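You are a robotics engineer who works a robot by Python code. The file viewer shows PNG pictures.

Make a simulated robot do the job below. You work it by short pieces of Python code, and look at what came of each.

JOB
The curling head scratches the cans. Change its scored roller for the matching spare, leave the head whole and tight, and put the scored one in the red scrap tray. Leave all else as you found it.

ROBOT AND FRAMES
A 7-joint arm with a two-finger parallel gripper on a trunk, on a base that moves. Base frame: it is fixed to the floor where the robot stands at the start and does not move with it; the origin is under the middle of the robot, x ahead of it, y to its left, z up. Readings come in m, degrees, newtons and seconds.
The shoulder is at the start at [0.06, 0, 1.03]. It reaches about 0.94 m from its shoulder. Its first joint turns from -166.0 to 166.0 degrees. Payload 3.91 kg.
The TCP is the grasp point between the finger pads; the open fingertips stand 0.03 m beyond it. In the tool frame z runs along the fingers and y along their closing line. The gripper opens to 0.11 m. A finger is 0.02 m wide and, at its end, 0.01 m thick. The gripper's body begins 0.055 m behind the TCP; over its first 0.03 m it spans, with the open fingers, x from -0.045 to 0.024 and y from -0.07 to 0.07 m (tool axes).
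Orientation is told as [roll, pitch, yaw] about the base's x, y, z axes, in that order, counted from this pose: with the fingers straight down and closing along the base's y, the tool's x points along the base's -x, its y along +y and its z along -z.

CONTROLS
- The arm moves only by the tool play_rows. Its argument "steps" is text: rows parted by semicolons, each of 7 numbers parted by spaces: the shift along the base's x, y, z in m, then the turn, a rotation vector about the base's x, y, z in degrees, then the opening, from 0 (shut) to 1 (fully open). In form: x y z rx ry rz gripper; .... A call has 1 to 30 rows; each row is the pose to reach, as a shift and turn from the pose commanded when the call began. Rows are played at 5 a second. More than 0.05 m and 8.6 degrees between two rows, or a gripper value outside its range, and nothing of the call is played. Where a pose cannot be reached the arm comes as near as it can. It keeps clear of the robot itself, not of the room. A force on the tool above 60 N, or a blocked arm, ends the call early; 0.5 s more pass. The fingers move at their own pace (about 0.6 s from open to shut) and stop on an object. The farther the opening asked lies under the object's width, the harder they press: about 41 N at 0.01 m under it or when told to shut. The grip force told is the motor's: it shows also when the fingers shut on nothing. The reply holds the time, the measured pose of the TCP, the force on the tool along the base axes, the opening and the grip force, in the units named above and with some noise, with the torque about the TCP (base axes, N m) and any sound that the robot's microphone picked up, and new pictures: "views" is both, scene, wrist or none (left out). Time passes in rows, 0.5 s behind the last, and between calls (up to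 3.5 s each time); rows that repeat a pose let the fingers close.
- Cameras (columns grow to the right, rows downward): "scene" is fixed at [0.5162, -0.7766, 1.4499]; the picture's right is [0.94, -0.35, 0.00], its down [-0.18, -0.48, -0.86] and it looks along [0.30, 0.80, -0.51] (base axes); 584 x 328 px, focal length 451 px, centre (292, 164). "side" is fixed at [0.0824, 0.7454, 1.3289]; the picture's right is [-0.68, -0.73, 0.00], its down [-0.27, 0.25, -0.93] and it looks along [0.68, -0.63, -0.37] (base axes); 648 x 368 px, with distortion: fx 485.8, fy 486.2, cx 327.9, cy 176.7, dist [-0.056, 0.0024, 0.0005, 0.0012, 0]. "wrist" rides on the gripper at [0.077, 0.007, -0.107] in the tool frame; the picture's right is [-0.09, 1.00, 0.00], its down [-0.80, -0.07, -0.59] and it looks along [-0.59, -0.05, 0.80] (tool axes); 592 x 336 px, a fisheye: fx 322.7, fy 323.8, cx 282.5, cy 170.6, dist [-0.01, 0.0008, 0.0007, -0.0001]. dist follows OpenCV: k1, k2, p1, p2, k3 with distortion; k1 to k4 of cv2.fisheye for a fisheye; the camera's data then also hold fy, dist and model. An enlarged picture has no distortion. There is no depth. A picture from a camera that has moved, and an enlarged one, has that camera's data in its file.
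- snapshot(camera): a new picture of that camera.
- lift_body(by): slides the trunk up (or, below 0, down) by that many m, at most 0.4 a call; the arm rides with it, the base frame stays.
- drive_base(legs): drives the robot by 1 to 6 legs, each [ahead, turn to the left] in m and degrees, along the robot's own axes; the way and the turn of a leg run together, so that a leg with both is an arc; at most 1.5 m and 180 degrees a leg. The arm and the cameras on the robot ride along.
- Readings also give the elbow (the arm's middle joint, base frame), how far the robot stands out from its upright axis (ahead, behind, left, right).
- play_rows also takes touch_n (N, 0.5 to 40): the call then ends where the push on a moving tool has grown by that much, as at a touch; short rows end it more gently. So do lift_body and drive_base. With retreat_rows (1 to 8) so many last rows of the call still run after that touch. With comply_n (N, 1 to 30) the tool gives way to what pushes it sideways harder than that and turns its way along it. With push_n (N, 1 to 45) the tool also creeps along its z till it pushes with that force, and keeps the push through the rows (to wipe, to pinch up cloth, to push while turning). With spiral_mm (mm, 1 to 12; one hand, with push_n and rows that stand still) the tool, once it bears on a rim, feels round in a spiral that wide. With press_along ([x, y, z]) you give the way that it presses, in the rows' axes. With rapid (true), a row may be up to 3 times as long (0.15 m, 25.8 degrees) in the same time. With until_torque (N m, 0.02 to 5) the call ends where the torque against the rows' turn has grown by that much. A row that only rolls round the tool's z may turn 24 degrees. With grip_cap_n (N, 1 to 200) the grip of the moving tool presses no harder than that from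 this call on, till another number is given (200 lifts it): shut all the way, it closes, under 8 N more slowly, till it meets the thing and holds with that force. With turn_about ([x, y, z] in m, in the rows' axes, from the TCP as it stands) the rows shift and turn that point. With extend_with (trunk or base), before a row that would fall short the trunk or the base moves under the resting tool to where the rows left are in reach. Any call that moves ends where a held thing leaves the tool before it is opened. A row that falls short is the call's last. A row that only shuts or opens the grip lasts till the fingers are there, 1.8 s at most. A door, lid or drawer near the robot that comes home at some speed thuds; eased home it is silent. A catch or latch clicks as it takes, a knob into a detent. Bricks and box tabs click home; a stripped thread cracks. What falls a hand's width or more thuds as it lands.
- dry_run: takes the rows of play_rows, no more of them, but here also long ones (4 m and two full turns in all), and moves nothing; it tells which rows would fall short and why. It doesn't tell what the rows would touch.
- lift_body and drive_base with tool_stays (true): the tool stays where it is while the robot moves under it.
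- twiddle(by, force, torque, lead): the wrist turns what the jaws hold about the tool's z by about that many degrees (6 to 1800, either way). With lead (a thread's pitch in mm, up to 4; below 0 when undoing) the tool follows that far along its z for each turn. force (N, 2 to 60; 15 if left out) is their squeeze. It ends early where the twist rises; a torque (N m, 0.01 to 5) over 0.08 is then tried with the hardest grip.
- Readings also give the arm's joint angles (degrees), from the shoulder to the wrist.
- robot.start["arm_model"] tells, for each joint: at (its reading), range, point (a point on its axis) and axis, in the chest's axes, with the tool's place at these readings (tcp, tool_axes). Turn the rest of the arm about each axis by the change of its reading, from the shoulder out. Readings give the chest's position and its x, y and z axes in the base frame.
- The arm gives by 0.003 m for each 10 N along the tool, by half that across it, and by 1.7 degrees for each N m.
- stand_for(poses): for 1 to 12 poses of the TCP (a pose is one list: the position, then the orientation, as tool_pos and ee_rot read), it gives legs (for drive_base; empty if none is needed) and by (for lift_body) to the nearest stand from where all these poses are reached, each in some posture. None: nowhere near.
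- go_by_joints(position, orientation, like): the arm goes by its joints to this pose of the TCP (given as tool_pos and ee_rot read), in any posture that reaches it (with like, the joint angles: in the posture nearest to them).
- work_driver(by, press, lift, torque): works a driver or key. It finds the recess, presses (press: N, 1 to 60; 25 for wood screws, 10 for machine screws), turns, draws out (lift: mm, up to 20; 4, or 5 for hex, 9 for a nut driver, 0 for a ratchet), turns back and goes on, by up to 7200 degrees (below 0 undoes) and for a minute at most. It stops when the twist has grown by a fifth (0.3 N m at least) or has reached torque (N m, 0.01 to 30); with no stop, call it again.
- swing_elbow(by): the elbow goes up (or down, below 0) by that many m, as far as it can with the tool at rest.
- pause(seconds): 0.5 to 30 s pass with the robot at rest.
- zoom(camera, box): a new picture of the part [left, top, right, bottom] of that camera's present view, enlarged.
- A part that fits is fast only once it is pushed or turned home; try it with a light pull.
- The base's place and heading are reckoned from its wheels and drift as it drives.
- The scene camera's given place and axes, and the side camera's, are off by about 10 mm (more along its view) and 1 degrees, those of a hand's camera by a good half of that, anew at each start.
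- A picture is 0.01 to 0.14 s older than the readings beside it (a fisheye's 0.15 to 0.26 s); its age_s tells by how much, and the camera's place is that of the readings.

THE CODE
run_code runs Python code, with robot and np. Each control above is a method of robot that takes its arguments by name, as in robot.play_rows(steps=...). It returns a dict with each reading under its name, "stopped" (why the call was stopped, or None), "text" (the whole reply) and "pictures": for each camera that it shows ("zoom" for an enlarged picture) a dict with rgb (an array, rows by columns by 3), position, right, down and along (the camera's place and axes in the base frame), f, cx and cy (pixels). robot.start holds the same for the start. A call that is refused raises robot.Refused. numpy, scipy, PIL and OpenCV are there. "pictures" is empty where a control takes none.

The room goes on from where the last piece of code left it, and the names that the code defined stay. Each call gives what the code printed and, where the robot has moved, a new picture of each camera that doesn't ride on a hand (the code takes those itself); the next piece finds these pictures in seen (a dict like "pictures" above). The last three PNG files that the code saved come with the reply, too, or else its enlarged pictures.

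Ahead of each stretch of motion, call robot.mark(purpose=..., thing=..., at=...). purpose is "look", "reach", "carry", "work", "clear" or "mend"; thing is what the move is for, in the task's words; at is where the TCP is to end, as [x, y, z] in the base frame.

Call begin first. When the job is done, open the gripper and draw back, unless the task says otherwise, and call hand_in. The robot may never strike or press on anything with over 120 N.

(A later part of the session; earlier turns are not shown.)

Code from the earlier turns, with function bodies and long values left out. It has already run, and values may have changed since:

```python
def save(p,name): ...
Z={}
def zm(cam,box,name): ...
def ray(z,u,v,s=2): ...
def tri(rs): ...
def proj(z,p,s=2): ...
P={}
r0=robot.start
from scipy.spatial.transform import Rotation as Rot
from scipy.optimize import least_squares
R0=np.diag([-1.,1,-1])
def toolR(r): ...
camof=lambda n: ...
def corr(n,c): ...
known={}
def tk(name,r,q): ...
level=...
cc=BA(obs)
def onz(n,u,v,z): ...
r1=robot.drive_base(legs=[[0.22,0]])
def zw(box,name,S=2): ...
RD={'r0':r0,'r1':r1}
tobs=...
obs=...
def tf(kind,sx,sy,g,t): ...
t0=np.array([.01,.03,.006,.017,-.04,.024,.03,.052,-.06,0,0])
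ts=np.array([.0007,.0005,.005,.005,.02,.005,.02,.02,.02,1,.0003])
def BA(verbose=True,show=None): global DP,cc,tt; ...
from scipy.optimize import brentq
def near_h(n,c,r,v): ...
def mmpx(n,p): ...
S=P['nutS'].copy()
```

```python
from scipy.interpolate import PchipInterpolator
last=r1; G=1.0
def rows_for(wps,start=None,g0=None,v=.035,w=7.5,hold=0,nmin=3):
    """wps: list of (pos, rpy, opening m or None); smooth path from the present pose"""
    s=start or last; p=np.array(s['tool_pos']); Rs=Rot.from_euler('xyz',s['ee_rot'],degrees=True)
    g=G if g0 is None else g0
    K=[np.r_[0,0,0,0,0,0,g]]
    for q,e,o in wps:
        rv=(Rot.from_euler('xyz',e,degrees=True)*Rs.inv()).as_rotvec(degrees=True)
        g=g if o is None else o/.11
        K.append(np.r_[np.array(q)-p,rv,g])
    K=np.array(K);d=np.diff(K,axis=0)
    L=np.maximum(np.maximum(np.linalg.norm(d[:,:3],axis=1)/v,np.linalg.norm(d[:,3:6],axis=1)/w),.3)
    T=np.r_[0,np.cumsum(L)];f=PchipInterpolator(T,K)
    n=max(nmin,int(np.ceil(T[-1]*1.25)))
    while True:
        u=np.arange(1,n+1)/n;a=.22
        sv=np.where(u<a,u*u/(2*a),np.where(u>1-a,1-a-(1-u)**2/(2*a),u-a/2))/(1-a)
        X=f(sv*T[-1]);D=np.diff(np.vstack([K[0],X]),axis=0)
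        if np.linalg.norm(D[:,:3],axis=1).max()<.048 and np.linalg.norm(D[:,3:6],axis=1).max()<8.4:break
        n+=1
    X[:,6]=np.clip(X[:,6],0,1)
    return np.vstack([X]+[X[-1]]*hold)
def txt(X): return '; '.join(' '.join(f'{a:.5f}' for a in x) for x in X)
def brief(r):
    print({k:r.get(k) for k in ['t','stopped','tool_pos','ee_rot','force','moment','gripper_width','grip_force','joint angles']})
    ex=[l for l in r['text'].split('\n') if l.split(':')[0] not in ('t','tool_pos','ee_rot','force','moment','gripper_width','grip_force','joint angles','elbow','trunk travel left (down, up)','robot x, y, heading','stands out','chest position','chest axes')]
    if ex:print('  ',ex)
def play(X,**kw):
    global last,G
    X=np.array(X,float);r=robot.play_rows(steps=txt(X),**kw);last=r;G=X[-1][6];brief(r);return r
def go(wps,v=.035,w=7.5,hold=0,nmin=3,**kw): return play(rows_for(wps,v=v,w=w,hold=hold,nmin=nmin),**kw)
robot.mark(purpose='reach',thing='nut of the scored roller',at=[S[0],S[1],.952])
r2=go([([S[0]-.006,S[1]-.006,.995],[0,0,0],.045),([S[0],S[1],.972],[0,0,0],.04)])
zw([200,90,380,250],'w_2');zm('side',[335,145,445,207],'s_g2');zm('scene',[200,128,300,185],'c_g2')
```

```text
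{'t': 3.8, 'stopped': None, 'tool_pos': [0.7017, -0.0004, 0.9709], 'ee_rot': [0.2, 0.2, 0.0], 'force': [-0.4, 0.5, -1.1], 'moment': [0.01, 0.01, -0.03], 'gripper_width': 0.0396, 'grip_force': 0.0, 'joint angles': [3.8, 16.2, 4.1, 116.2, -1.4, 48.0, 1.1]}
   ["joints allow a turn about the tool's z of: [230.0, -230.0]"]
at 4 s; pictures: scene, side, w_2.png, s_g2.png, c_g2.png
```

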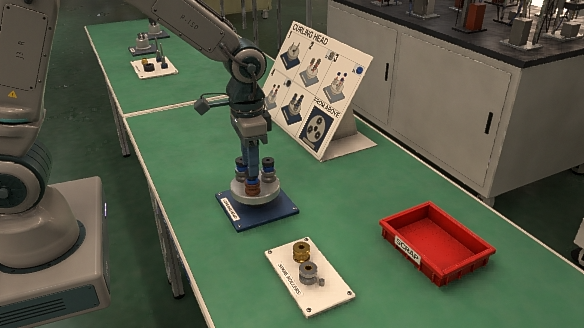

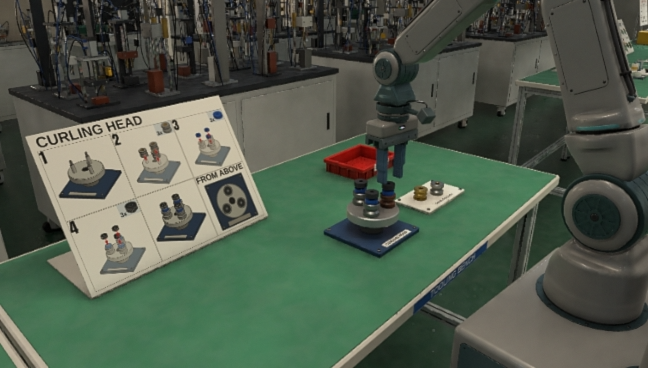

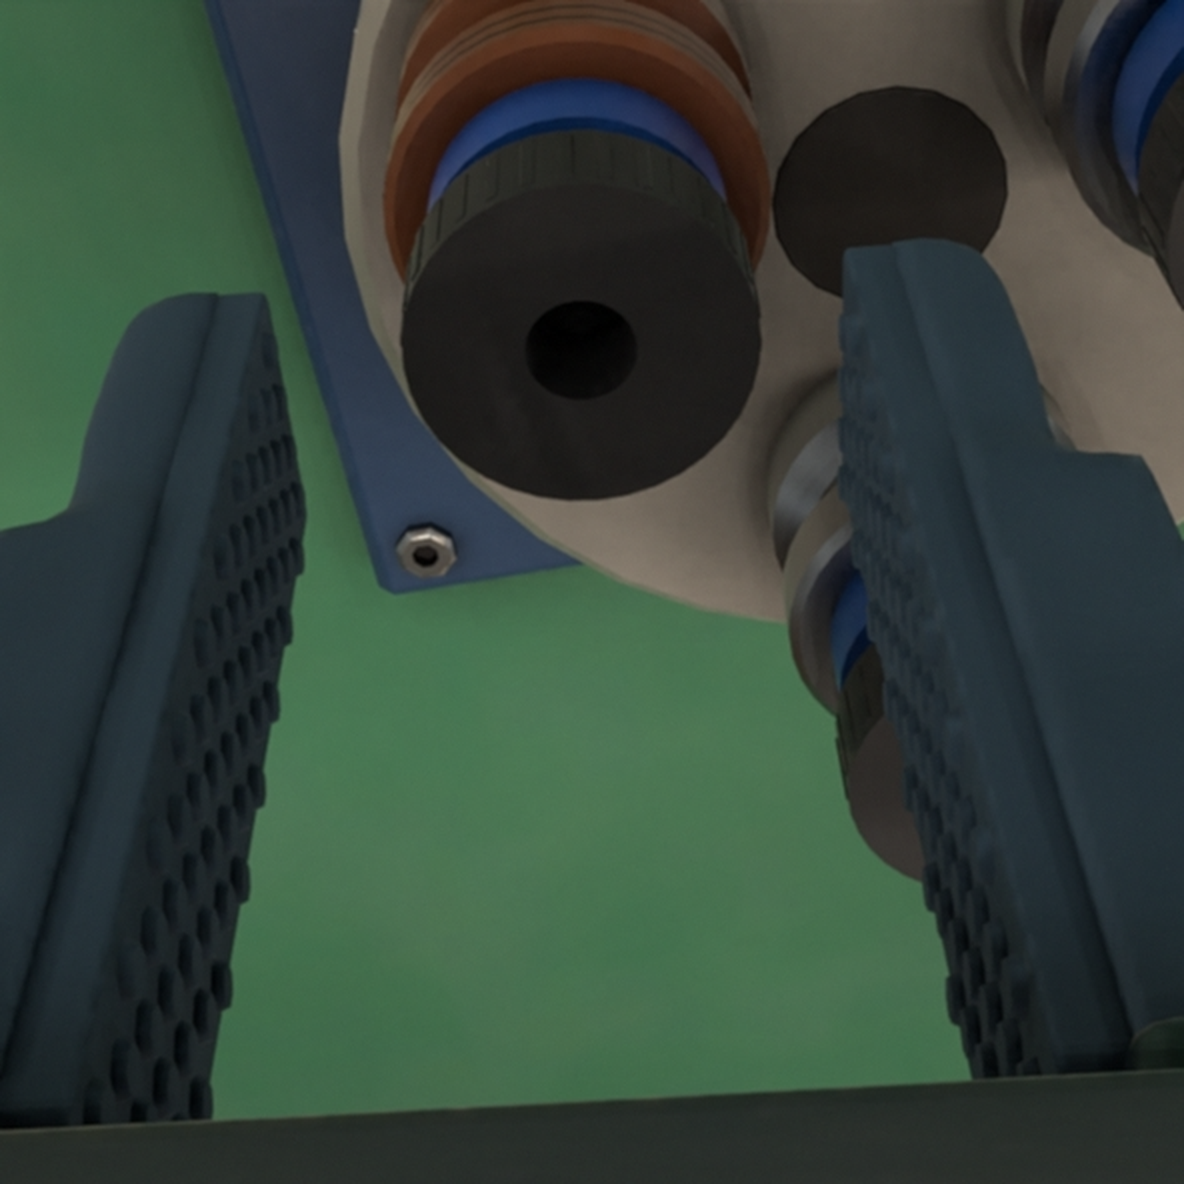

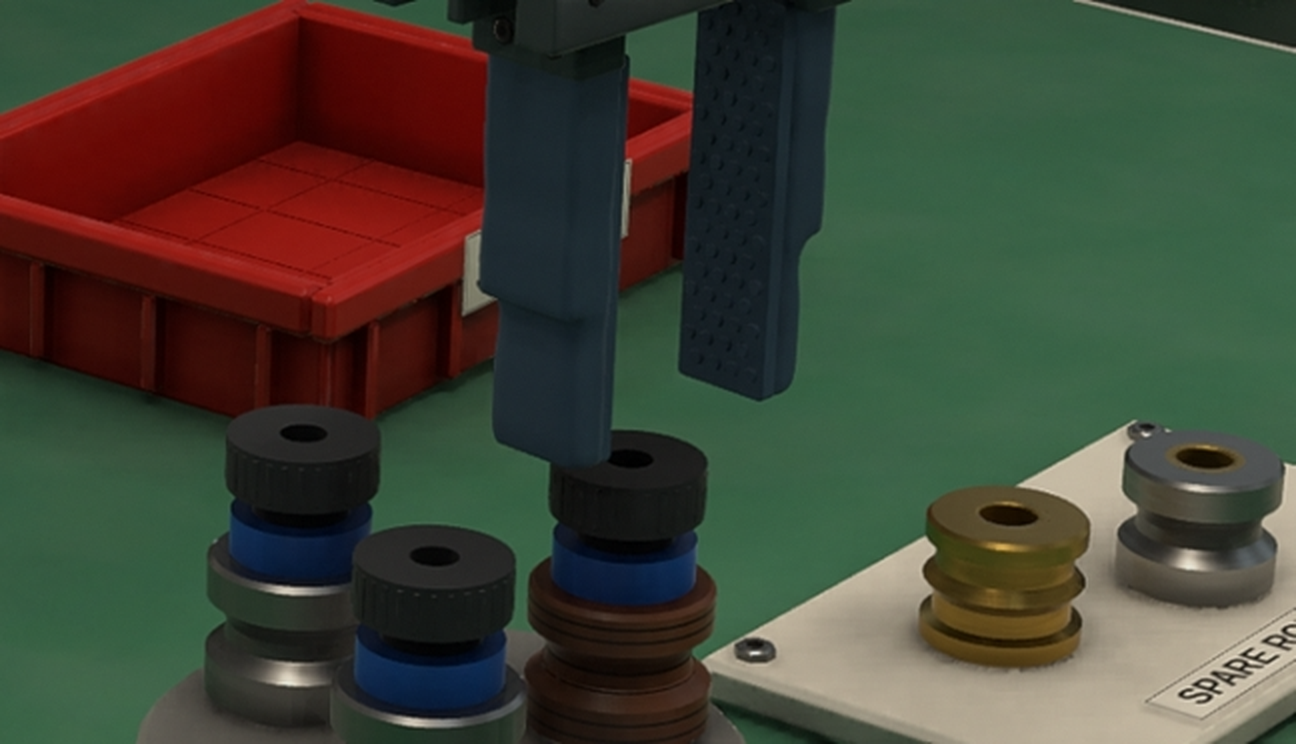

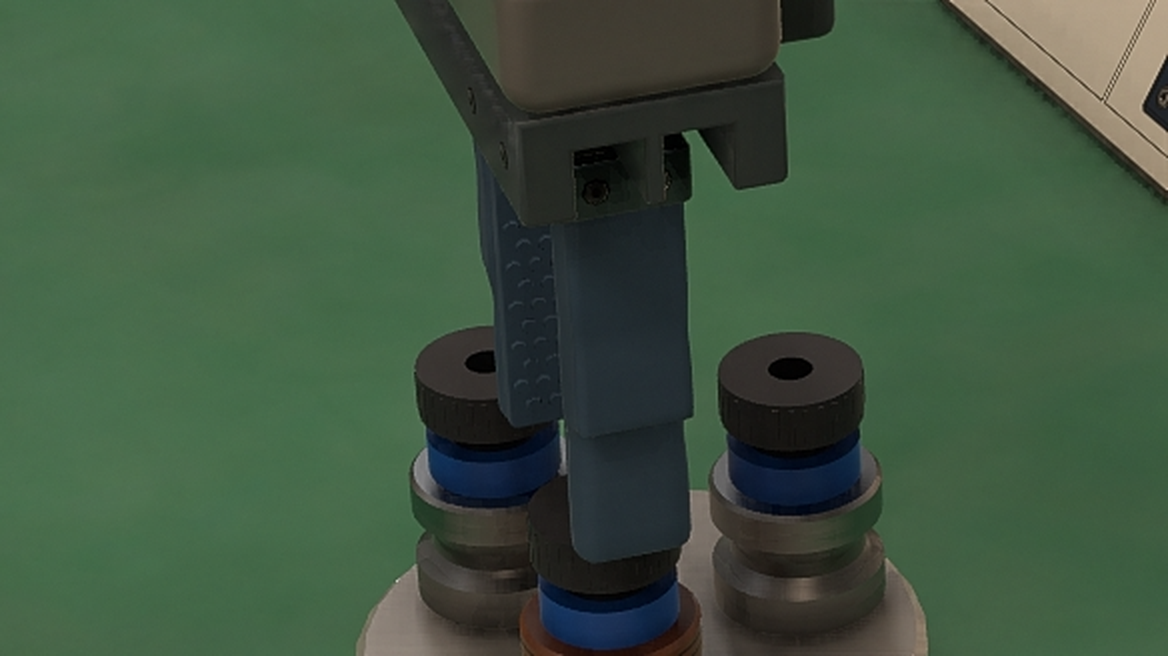

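```python
print(r2['text'])
RD['r2']=r2
obs+=[('w_2','nutS',581,349,2),('w_2','h4',426,555,3)]
tobs+=[('w_2','r2','tip',1,-1,264,293,4),('w_2','r2','tip',1,1,843,249,4),('w_2','r2','tip',-1,-1,304,510,10),
('s_g2','r2','tip',-1,-1,678,373,3),('s_g2','r2','tip',1,-1,762,401,3),('s_g2','r2','bs',1,1,503,29,1.5),
('c_g2','r2','bs',1,-1,596,190,1.5),('c_g2','r2','tip',1,1,511,428,3),('c_g2','r2','b2',1,-1,503,155,2),('c_g2','r2','b1',1,-1,472,101,2)]
BA(show=['nutS','steel','nutA','nutB'])
```

```text
t: 3.8
tool_pos: [0.7017, -0.0004, 0.9709]
ee_rot: [0.2, 0.2, 0.0]
force: [-0.4, 0.5, -1.1]
moment: [0.01, 0.01, -0.03]
gripper_width: 0.0396
grip_force: 0.0
joint angles: [3.8, 16.2, 4.1, 116.2, -1.4, 48.0, 1.1]
elbow: [0.4159, -0.0083, 1.3865]
joints allow a turn about the tool's z of: [230.0, -230.0]
trunk travel left (down, up): [-0.475, 0.135]
robot x, y, heading: [0.22, -0.0011, -0.3]
stands out: [0.533, 0.25, 0.258, 0.258]
chest position: [0.2174, 0.0015, 1.0292]
chest axes: [[1.0, 0.0006, 0.0], [-0.0006, 1.0, 0.0], [0.0, 0.0, 1.0]]
nutA [0.6983 0.0596 0.9332] [0.4 0.5 0.6]
nutB [0.7518 0.0354 0.9331] [0.5 0.4 0.7]
nutS [0.7052 0.0021 0.9331] [0.4 0.3 0.6]
steel [ 0.7379 -0.2353  0.8576] [0.6 0.8 0.8]
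cams [[-0.0157 -0.0019  0.025  -0.004   0.0136 -0.0077]
 [-0.0015  0.0178 -0.0097 -0.0033 -0.0066  0.018 ]
 [-0.0007 -0.0009  0.0033  0.0063 -0.0108  0.0041]] cost 499.2690179331977 
tool [ 0.009   0.03    0.0052  0.0243 -0.0513  0.021   0.0265  0.0472 -0.064  -0.      0.0015] 
poses [[ 0.0053  0.003   0.0001 -0.0007  0.0004  0.0052]
 [-0.0003 -0.0006 -0.0005  0.0017 -0.0049  0.0047]
 [ 0.0002  0.0005  0.0005 -0.0036  0.0047 -0.0048]]
res ('s_head', 'nutS', 829, 104, 1.5) [-8.6  0.5]
res ('c_head', 'nutS', 531, 266, 1.5) [ 1.5 -3.8]
res ('c_base', 'h1', 168, 200, 1.5) [0.1 2.8]
res ('w_1h', 'h1', 902, 180, 2) [3.1 3.2]
res ('w_1h', 'nutS', 496, 832, 2) [7.1 5.7]
res ('w_2', 'nutS', 581, 349, 2) [-10.2  -9. ]
res ('w_2', 'h4', 426, 555, 3) [-4.1 -6.9]
res ('s_g0', 'r0', 'b2', 1, 1, 775, 109, 1.5) [1.4 2.5]
res ('s_g0', 'r0', 'b1', 1, 1, 839, 79, 1.5) [-1.3  2.8]
res ('s_g0', 'r0', 'b1', 1, -1, 986, 12, 1.5) [-0.  -2.4]
res ('s_g0', 'r0', 'tip', -1, -1, 738, 497, 4) [6.4 2.1]
res ('c_g0', 'r0', 'bs', 1, -1, 469, 197, 1.5) [2.5 0.2]
res ('c_g0', 'r0', 'bs', -1, -1, 556, 181, 1.5) [-2.4  0.2]
res ('s_g1', 'r1', 'bs', -1, 1, 353, 216, 1.5) [-8.5 -5.4]
res ('s_g1', 'r1', 'bs', 1, 1, 409, 230, 1.5) [-10.7  -5.8]
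res ('s_g1', 'r1', 'b1', 1, -1, 850, 61, 1.5) [ 4.1 -0.7]
res ('s_g1', 'r1', 'tip', -1, -1, 727, 510, 3) [ 5.3 -0.7]
res ('c_g1', 'r1', 'bs', -1, -1, 601, 183, 1.5) [-3.1  0.4]
res ('c_g1', 'r1', 'tip', 1, 1, 379, 256, 3) [-5.2 -1.5]
res ('w_1h', 'r1', 'tip', 1, 1, 590, 479, 3) [2.1 8.5]
res ('w_1h', 'r1', 'tip', -1, 1, 559, 661, 3) [5.7 4.8]
res ('w_1s', 'r1', 'tip', 1, -1, 588, 494, 3) [16.1 22.1]
res ('w_1s', 'r1', 'tip', -1, -1, 653, 686, 3) [12.7  4.6]
res ('w_1g', 'r1', 'b1', 1, -1, 241, 906, 3) [10.6  5.3]
res ('w_2', 'r2', 'tip', 1, -1, 264, 293, 4) [-22.2 -22.1]
res ('w_2', 'r2', 'tip', 1, 1, 843, 249, 4) [-22.2 -26.7]
res ('w_2', 'r2', 'tip', -1, -1, 304, 510, 10) [-20.6 -34.7]
res ('s_g2', 'r2', 'tip', -1, -1, 678, 373, 3) [6.2 0.9]
res ('s_g2', 'r2', 'bs', 1, 1, 503, 29, 1.5) [20.9  9.7]
res ('c_g2', 'r2', 'bs', 1, -1, 596, 190, 1.5) [2.6 3.9]
res ('c_g2', 'r2', 'b2', 1, -1, 503, 155, 2) [ 4.2 -3.5]
res ('c_g2', 'r2', 'b1', 1, -1, 472, 101, 2) [ 3.5 -2.8]
at 4 s; pictures: none, as the robot has not moved
```

```python
s=robot.snapshot(camera='wrist');print(s['text'],s.keys())
for n,r in [('w_0',r0),('w_1h',r1),('w_2',r2)]:
    z=Z[n];print(n,toolR(r).T@(z['position']-r['tool_pos']),toolR(r).T@z['along'],z['position'])
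print(s['pictures']['wrist']['position'])
```

```text
taken dict_keys(['stopped', 'text', 'taken', 'pictures'])
w_0 [ 0.07821592  0.00671579 -0.10554856] [-0.5908962  -0.05239522  0.80492521] [ 0.3262 -0.0705  1.137 ]
w_1h [ 0.07791767  0.00651754 -0.10454769] [-0.59069551 -0.05069453  0.80532189] [ 0.5435 -0.0686  1.1359]
w_2 [ 0.07597548  0.00927497 -0.10740373] [-0.59211092 -0.054207    0.80405373] [0.6261 0.0085 1.0786]
[0.6261 0.0085 1.0786]
at 4 s; pictures: none, as the robot has not moved
```

```python
def camA(z):
    A=np.array([z['right'],z['down'],z['along']]).T;U,_,Vt=np.linalg.svd(A);return U@Vt
Ac=Rot.from_matrix([toolR(r).T@camA(Z[n]) for n,r in [('w_0',r0),('w_1h',r1),('w_2',r2)]]).mean().as_matrix();pc=np.array([.077,.007,-.107])
def pose_from(z,r):
    T=camA(z)@Ac.T;q=dict(r);q['tool_pos']=np.array(z['position'])-T@pc;q['ee_rot']=Rot.from_matrix(T@R0).as_euler('xyz',degrees=True);return q
for k,n,r in [('r0','w_0',r0),('r1','w_1h',r1),('r2','w_2',r2)]:
    RD[k]=pose_from(Z[n],r);print(k,RD[k]['tool_pos'].round(4),RD[k]['ee_rot'].round(2),r['tool_pos'])
tobs=[o if o[:3]!=('s_g2','r2','bs') else ('s_g2','r2','bs',-1,1,503,29,1.5) for o in tobs]
BA(show=['nutS','steel','nutA','nutB'])
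```

```text
r0 [ 0.4034 -0.0777  1.0301] [-0.06 -0.08 -0.06] [0.4046, -0.0774, 1.0316]
r1 [ 0.6206 -0.0756  1.029 ] [-0.01 -0.06  0.04] [0.6216, -0.0753, 1.0315]
r2 [0.7028 0.0016 0.9714] [0.07 0.14 0.02] [0.7017, -0.0004, 0.9709]
nutA [0.6977 0.0611 0.9322] [0.4 0.5 0.6]
nutB [0.7517 0.0373 0.9323] [0.5 0.4 0.7]
nutS [0.7041 0.0026 0.9322] [0.4 0.3 0.6]
steel [ 0.74   -0.2318  0.8563] [0.6 0.8 0.8]
cams [[-0.0015  0.0008  0.0143 -0.0017 -0.0024 -0.0024]
 [-0.0057  0.011  -0.0094 -0.0094 -0.0033  0.0064]
 [-0.0019 -0.0035  0.0071  0.0001  0.0002 -0.0017]] cost 35.55338150205981 
tool [ 0.0095  0.0299  0.0055  0.0166 -0.0491  0.0234  0.0252  0.046  -0.0643 -0.      0.0008] 
poses [[ 0.0045  0.0028 -0.0007  0.0005 -0.      0.0006]
 [ 0.0005  0.0004  0.0009  0.0001  0.0001 -0.    ]
 [-0.0005 -0.0004 -0.0007  0.0005  0.0001  0.0002]]
res ('w_1h', 'r1', 'tip', -1, 1, 559, 661, 3) [-2.6  5.6]
at 4 s; pictures: none, as the robot has not moved
```

```python
import inspect
def BA(verbose=True,show=None):
    global cc,tt,DP,TP
    names=sorted({o[1] for o in obs});rn=list(RD);o1=18+11;o2=o1+6*len(rn)
    x0=np.r_[np.zeros(18),t0,np.zeros(6*len(rn)),np.concatenate([P.get(k,np.array([.75,0,.85])) for k in names])]
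    sig=np.r_[[.008,.008,.015],[.015]*3,[.008,.008,.015],[.015]*3,[.004,.004,.007],[.009]*3]
    rs=np.concatenate([[.004,.004,.0008,.002,.002,.006] if k=='r0' else [.0008]*3+[.0015]*3 for k in rn])
    TR={k:toolR(RD[k]) for k in rn}
    def f(x):
        Q={k:x[o2+3*i:o2+3+3*i] for i,k in enumerate(names)};t=x[18:o1];D={k:x[o1+6*i:o1+6*i+6] for i,k in enumerate(rn)}
        C={n:corr(n,x) for n in {o[0] for o in obs+tobs}}
        r=[]
        for n,k,a,b,s in obs:
            q=Q[k]
            if n[0]=='w':
                rk='r'+''.join(ch for ch in n[2:] if ch.isdigit());d=D[rk];c=np.array(RD[rk]['tool_pos'])
                q=q-d[:3];q=q-np.cross(d[3:],q-c)
            r.append((proj(C[n],q)-[a,b])/s)
        for n,rk,kind,sx,sy,a,b,s in tobs:
            v=TR[rk]@tf(kind,sx,sy,RD[rk]['gripper_width'],t);d=D[rk]
            if n[0]!='w':v=v+d[:3]+np.cross(d[3:],v)
            r.append((proj(C[n],np.array(RD[rk]['tool_pos'])+v)-[a,b])/s)
        r+=[x[:18]/sig,(t-t0)/ts,x[o1:o2]/rs]
        for g in level:
            zz=np.array([Q[k][2] for k in g]);r.append((zz-zz.mean())/.0002)
        return np.concatenate(r)
    s=least_squares(f,x0,x_scale=.01);x=s.x
    sd=np.sqrt(np.diag(np.linalg.inv(s.jac.T@s.jac)))
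    for i,k in enumerate(names):
        P[k]=x[o2+3*i:o2+3+3*i]
        if show is None or k in show:print(k,P[k].round(4),(sd[o2+3*i:o2+3+3*i]*1000).round(1))
    cc=x[:18];tt=x[18:o1];DP=x[o1:o2].reshape(-1,6);TP={k:np.array(RD[k]['tool_pos'])+DP[i,:3] for i,k in enumerate(rn)}
    print('cams',cc.round(4).reshape(3,6),'cost',s.cost,'\ntool',tt.round(4),'\nposes',DP.round(4),TP)
    for i,o in enumerate(obs+tobs):
        if np.abs(s.fun[2*i:2*i+2]).max()>1.5: print('res',o,(s.fun[2*i:2*i+2]*o[-1]).round(1))
ts[10]=.0008
BA(show=['nutS','steel','nutA','nutB'])
print('nut-tool',P['nutS']-TP['r2'],'r2-r1',TP['r2']-TP['r1'])
```

```text
nutA [0.6974 0.0609 0.9324] [0.7 0.8 0.8]
nutB [0.7513 0.0372 0.9324] [0.8 0.7 0.8]
nutS [0.7038 0.0025 0.9324] [0.7 0.6 0.8]
steel [ 0.7396 -0.2317  0.8567] [0.9 1.1 1. ]
cams [[-0.0022  0.0004  0.0154 -0.0022 -0.0014 -0.004 ]
 [-0.0052  0.0102 -0.0083 -0.0103 -0.0042  0.0075]
 [-0.0017 -0.0033  0.0069  0.0016 -0.0006 -0.0019]] cost 18.674266212260743 
tool [ 0.0095  0.0299  0.0055  0.0167 -0.0492  0.0233  0.0252  0.046  -0.0644  0.      0.001 ] 
poses [[ 0.0049  0.0028 -0.0003  0.0001  0.0002  0.0008]
 [ 0.0006  0.0005  0.0011 -0.0003  0.0002  0.    ]
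 [-0.0007 -0.0006 -0.0007  0.0003  0.      0.0002]] {'r0': array([ 0.40821026, -0.07491961,  1.02981252]), 'r1': array([ 0.62117293, -0.07502327,  1.03010629]), 'r2': array([0.70211196, 0.0010581 , 0.9706768 ])}
res ('w_1h', 'r1', 'tip', -1, 1, 559, 661, 3) [-1.3  5.8]
nut-tool [ 0.00169411  0.00139296 -0.03826541] r2-r1 [ 0.08093903  0.07608136 -0.05942949]
at 4 s; pictures: none, as the robot has not moved
```

```python
S=P['nutS'].copy()
C={'tool_pos':TP['r2'].copy(),'ee_rot':np.array([.1,.1,0.])}
def play(X,**kw):
    global last,G,C
    X=np.array(X,float);r=robot.play_rows(steps=txt(X),**kw);last=r;G=X[-1][6];brief(r)
    C={'tool_pos':C['tool_pos']+X[-1,:3],'ee_rot':(Rot.from_rotvec(X[-1,3:6],degrees=True)*Rot.from_euler('xyz',C['ee_rot'],degrees=True)).as_euler('xyz',degrees=True)}
    print('C',C['tool_pos'].round(4),C['ee_rot'].round(1));return r
def go(wps,v=.035,w=7.5,hold=0,nmin=3,**kw): return play(rows_for(wps,start=C,v=v,w=w,hold=hold,nmin=nmin),**kw)
r=go([([S[0],S[1],S[2]+.018],[0,0,0],.036)],nmin=4)
robot.mark(purpose='work',thing='nut of the scored roller',at=[S[0],S[1],S[2]+.0205])
r=robot.twiddle(by=-720,force=20,torque=1.5,lead=-1.25);last=r;brief(r)
zm('side',[318,175,428,237],'s_t');zm('scene',[208,150,304,204],'c_t')
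```

```text
{'t': 5.3, 'stopped': None, 'tool_pos': [0.7059, 0.0021, 0.9515], 'ee_rot': [-0.1, -0.1, 0.0], 'force': [-0.6, 0.0, -1.2], 'moment': [0.01, -0.01, 0.01], 'gripper_width': 0.0359, 'grip_force': 0.1, 'joint angles': [3.3, 18.4, 4.0, 117.1, -1.9, 44.6, 1.9]}
   ["joints allow a turn about the tool's z of: [230.0, -230.0]"]
C [0.7038 0.0025 0.9504] [-0.  0.  0.]
{'t': 51.0, 'stopped': None, 'tool_pos': [0.7031, 0.0009, 0.9523], 'ee_rot': [0.2, 0.2, -179.4], 'force': [-0.2, 0.0, -0.9], 'moment': [-0.02, -0.03, 0.0], 'gripper_width': 0.0421, 'grip_force': 0.0, 'joint angles': [46.9, 29.1, 58.4, 117.3, -32.5, 51.2, -150.9]}
   ['mean force: [0.04, 0.04, -0.04]', 'fingers rolled: -720.0', 'strokes: 5']
at 51 s; pictures: scene, side, s_t.png, c_t.png
```

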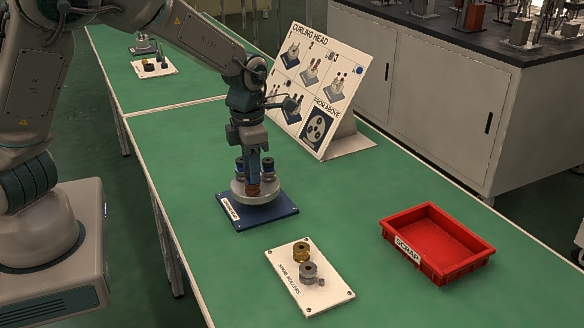

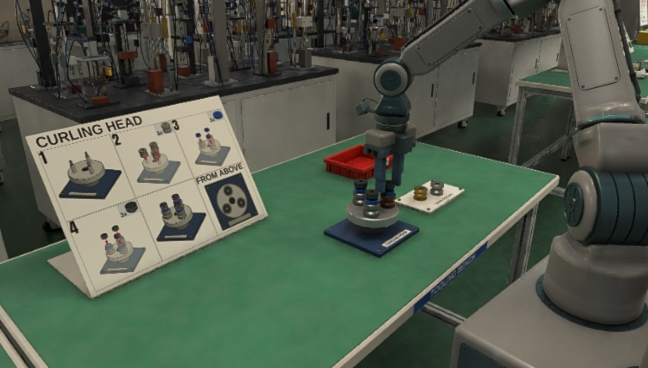

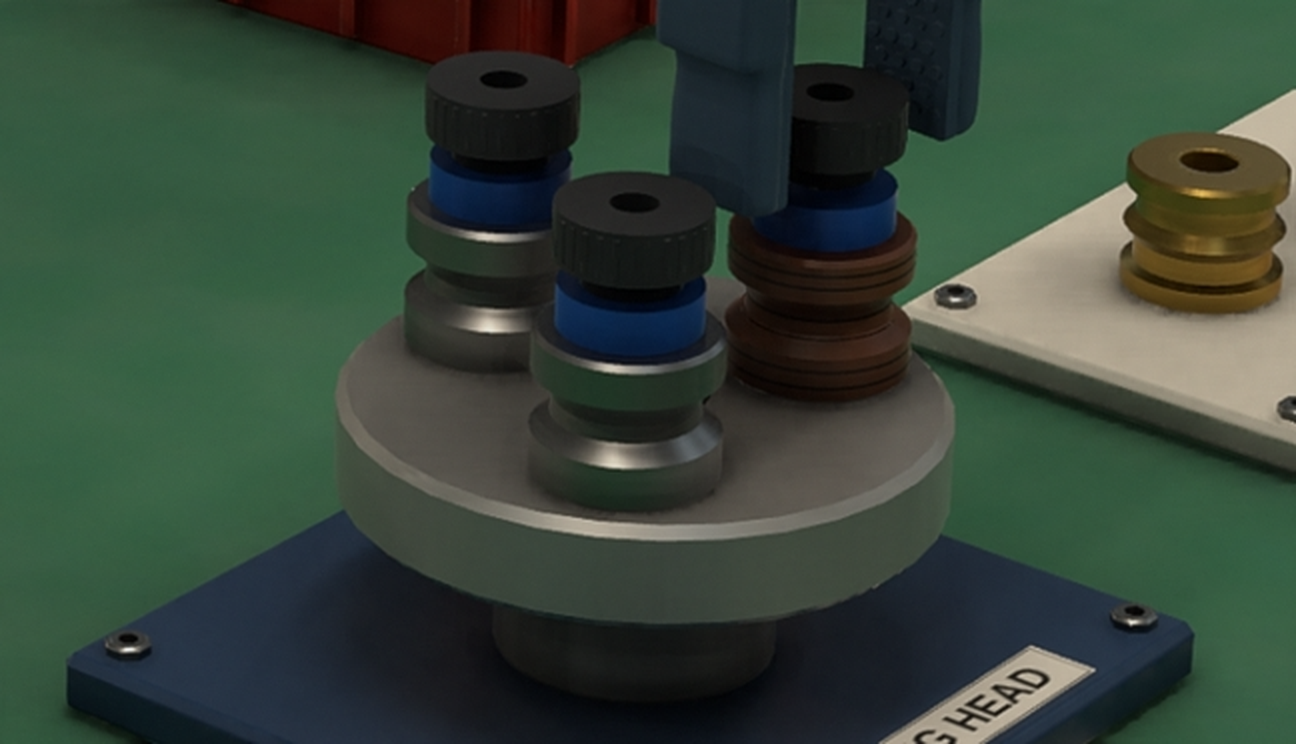

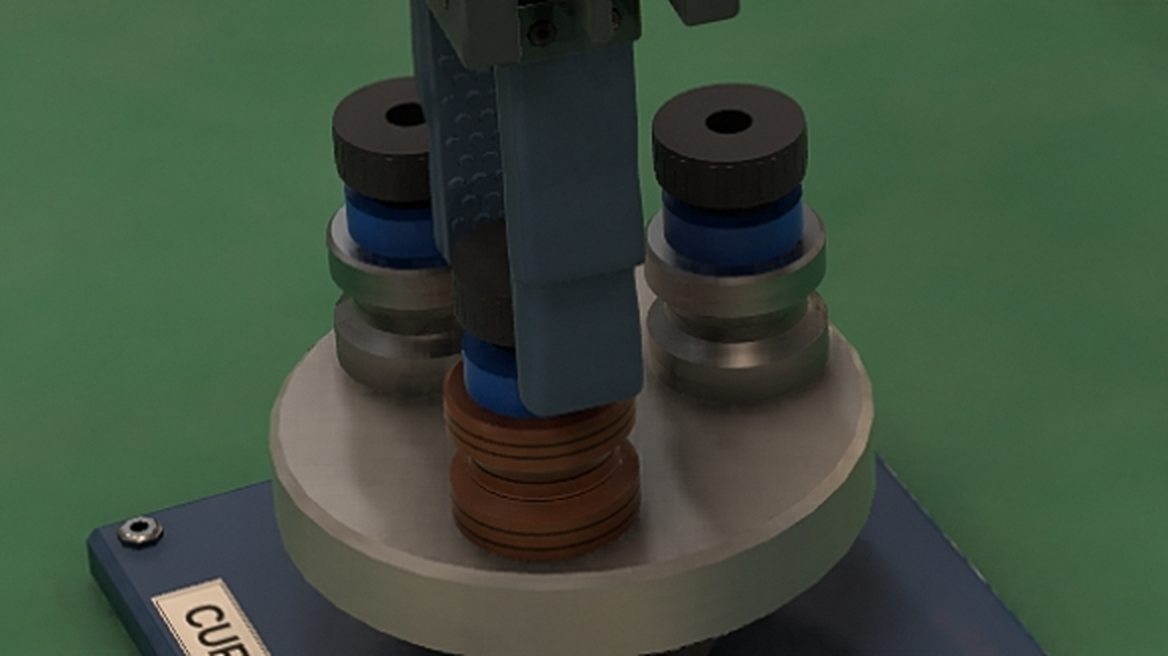

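```python
print(last['text'])
zw([200,90,380,250],'w_3');RD3=pose_from(Z['w_3'],last);print(RD3['tool_pos'],RD3['ee_rot'])
```

```text
t: 51.0
tool_pos: [0.7031, 0.0009, 0.9523]
ee_rot: [0.2, 0.2, -179.4]
force: [-0.2, 0.0, -0.9]
mean force: [0.04, 0.04, -0.04]
moment: [-0.02, -0.03, 0.0]
gripper_width: 0.0421
grip_force: 0.0
joint angles: [46.9, 29.1, 58.4, 117.3, -32.5, 51.2, -150.9]
elbow: [0.438, -0.1238, 1.3533]
trunk travel left (down, up): [-0.474, 0.136]
robot x, y, heading: [0.22, -0.0011, -0.3]
stands out: [0.59, 0.25, 0.258, 0.258]
chest position: [0.2174, 0.0015, 1.0288]
chest axes: [[1.0, 0.0006, -0.0001], [-0.0006, 1.0, 0.0], [0.0001, 0.0, 1.0]]
fingers rolled: -720.0
strokes: 5
[0.70381643 0.00186945 0.95186071] [   0.28907974    0.15307313 -179.33513704]
at 51 s; pictures: w_3.png
```

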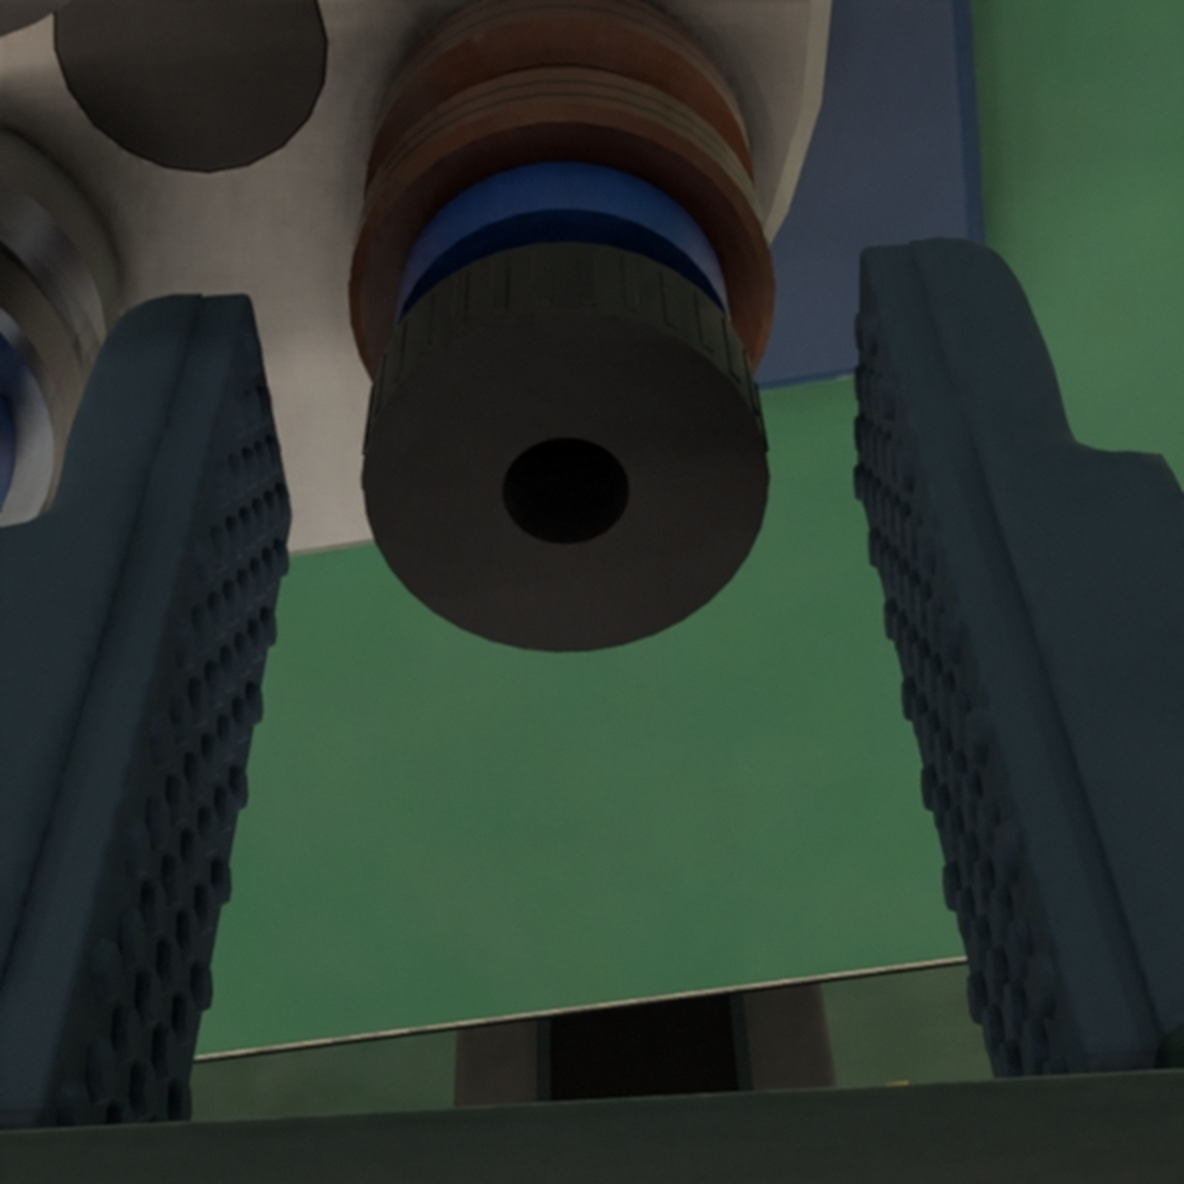

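```python
def in_tool(n,u,v,zt=None,dia=None,wpx=None):
    """point in the tool frame from a wrist zoom: at tool depth zt, or from an apparent width"""
    z=corr(n,cc);q=pose_from(Z[n],last);T=toolR(q)
    o,d=ray(z,u,v)
    if zt is None:
        dep=dia*z['f']*2/wpx;p=o+d*dep/(d@z['along']);return T.T@(p-q['tool_pos'])
    o=T.T@(o-q['tool_pos']);d=T.T@d;return o+d*(zt-o[2])/d[2]
print('r2',in_tool('w_2',581,349,zt=.0383),in_tool('w_2',581,349,dia=.028,wpx=359))
print('r3',in_tool('w_3',566,490,zt=.018),in_tool('w_3',566,490,dia=.028,wpx=407))
```

```text
r2 [-0.00171775  0.00132009  0.0383    ] [-0.00198768  0.00130681  0.03878024]
r3 [-0.00135741  0.00001592  0.018     ] [-0.00052341  0.00007124  0.0167289 ]
at 51 s; pictures: none, as the robot has not moved
```

```python
robot.mark(purpose='work',thing='nut of the scored roller',at=[S[0],S[1],S[2]+.027])
r=robot.twiddle(by=-1800,force=20,lead=-1.25);last=r;brief(r)
zm('side',[318,170,428,232],'s_t');zm('scene',[208,145,304,199],'c_t');zw([200,90,380,250],'w_4');RD4=pose_from(Z['w_4'],last);print(RD4['tool_pos'],RD4['ee_rot'])
```

```text
{'t': 102.6, 'stopped': 'it has come off its thread and is still held', 'tool_pos': [0.7041, 0.0026, 0.9575], 'ee_rot': [0.4, 0.0, -149.0], 'force': [-0.8, -0.3, -0.5], 'moment': [0.02, 0.01, -0.02], 'gripper_width': 0.0265, 'grip_force': 18.1, 'joint angles': [56.3, 40.1, 75.3, 117.0, -46.1, 60.6, -169.2]}
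   ['fingers rolled: -750.0', 'strokes: 5', 'stopped: it has come off its thread and is still held']
[0.70370534 0.00045316 0.95898358] [   0.50115966   -0.03028158 -149.03521077]
at 103 s; pictures: scene, side, s_t.png, c_t.png, w_4.png
```

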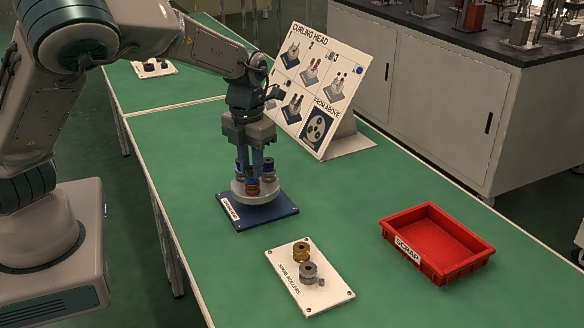

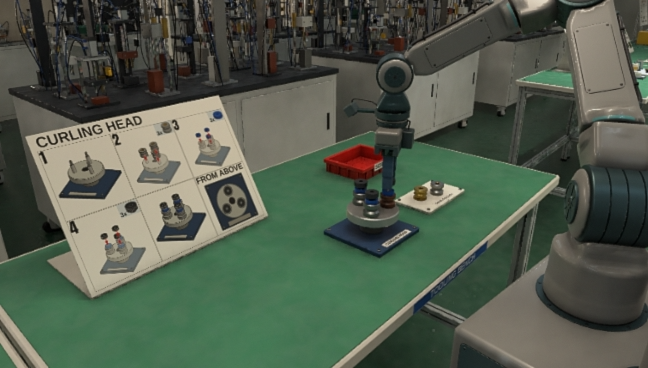

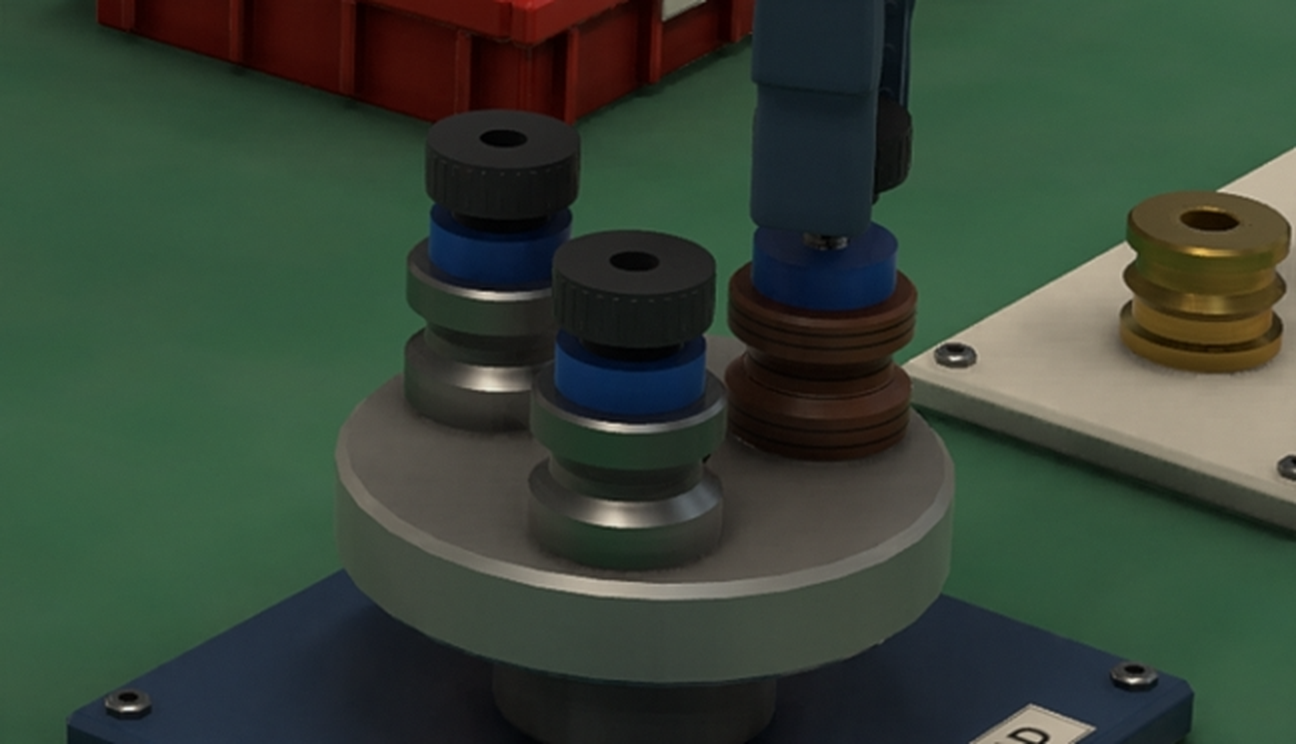

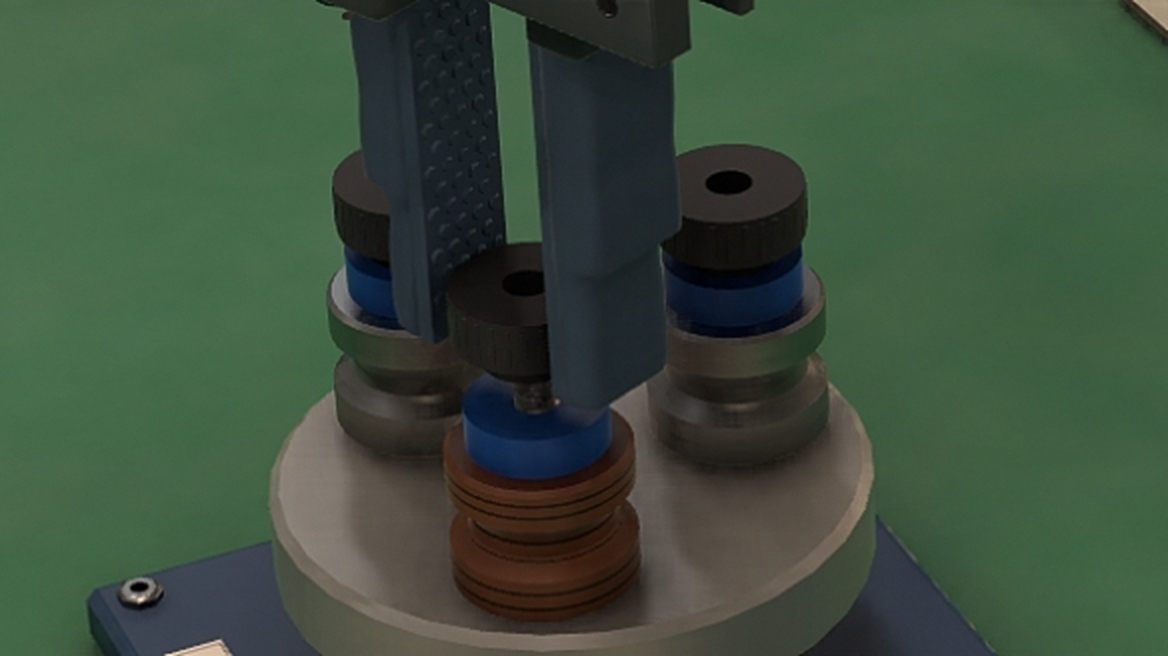

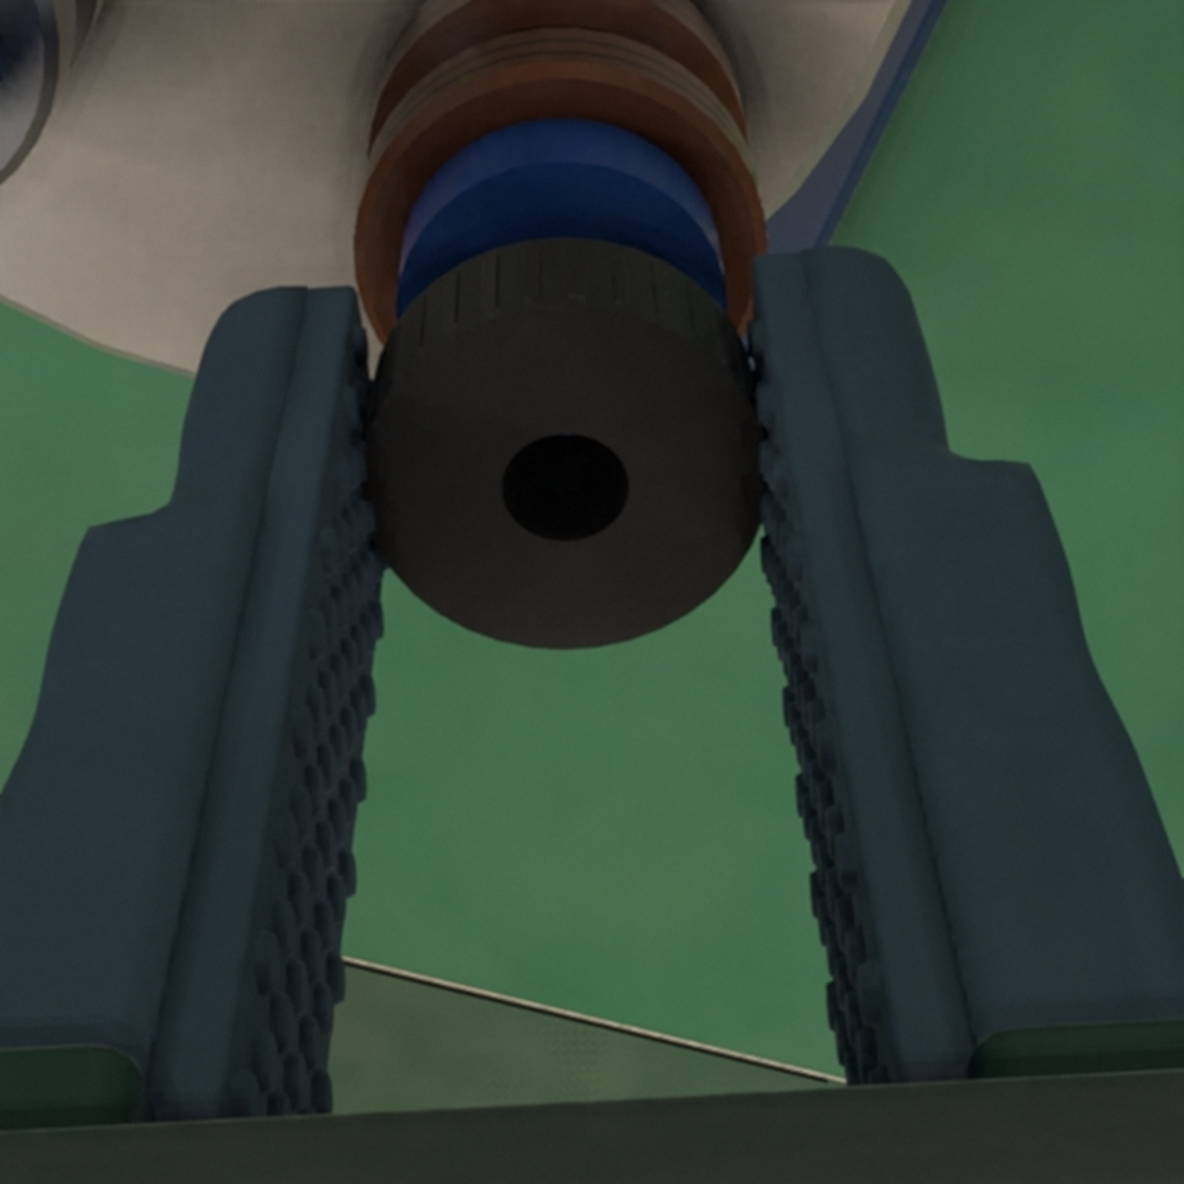

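```python
C={'tool_pos':np.array([.7038,.0022,.9583]),'ee_rot':np.array([.3,0,-149.])};G=.02/.11
NUT=np.array([.615,-.075]);SPC=np.array([.622,-.135])
robot.mark(purpose='carry',thing='nut',at=[*NUT,.853])
wps=[([.7038,.0022,.975],[0,0,-152],.02),([.66,-.045,.972],[0,0,160],None),([NUT[0]+.003,NUT[1],.91],[0,0,105],None),([*NUT,.860],[0,0,90],None)]
X=rows_for(wps,start=C);print(len(X),robot.dry_run(steps=txt(X))['text'])
play(X)
r=go([([*NUT,.848],[0,0,90],None)],nmin=6,touch_n=3)
zm('scene',[185,220,285,277],'c_t');zw([200,90,380,250],'w_5');q=pose_from(Z['w_5'],last);print(q['tool_pos'],q['ee_rot'])
```

```text
21 every row is in reach
{'t': 107.2, 'stopped': None, 'tool_pos': [0.6139, -0.0777, 0.8612], 'ee_rot': [0.2, -0.1, 90.3], 'force': [0.2, -0.3, 0.0], 'moment': [-0.03, 0.01, -0.02], 'gripper_width': 0.0264, 'grip_force': 23.8, 'joint angles': [49.2, 26.4, 41.4, 135.1, -36.4, 29.6, -68.3]}
   ["joints allow a turn about the tool's z of: [340.0, -130.0]"]
C [ 0.615 -0.075  0.86 ] [ 0.  0. 90.]
{'t': 109.0, 'stopped': "stopped in row 6: the force on the tool changed by as much as was asked; the commanded pose now lies on the row's line, as far along as the tool got", 'tool_pos': [0.615, -0.0751, 0.8502], 'ee_rot': [0.2, 0.0, 90.3], 'force': [0.5, -0.4, -0.1], 'moment': [-0.02, -0.04, 0.0], 'gripper_width': 0.0264, 'grip_force': 24.3, 'joint angles': [47.2, 27.7, 39.1, 135.4, -38.6, 28.1, -66.4]}
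   ["joints allow a turn about the tool's z of: [340.0, -130.0]", "stopped in row 6: the force on the tool changed by as much as was asked; the commanded pose now lies on the row's line, as far along as the tool got"]
C [ 0.615 -0.075  0.848] [ 0.  0. 90.]
[ 0.61348293 -0.07602119  0.85002417] [ 0.12236007 -0.02891446 90.21452501]
at 109 s; pictures: scene, side, c_t.png, w_5.png
```

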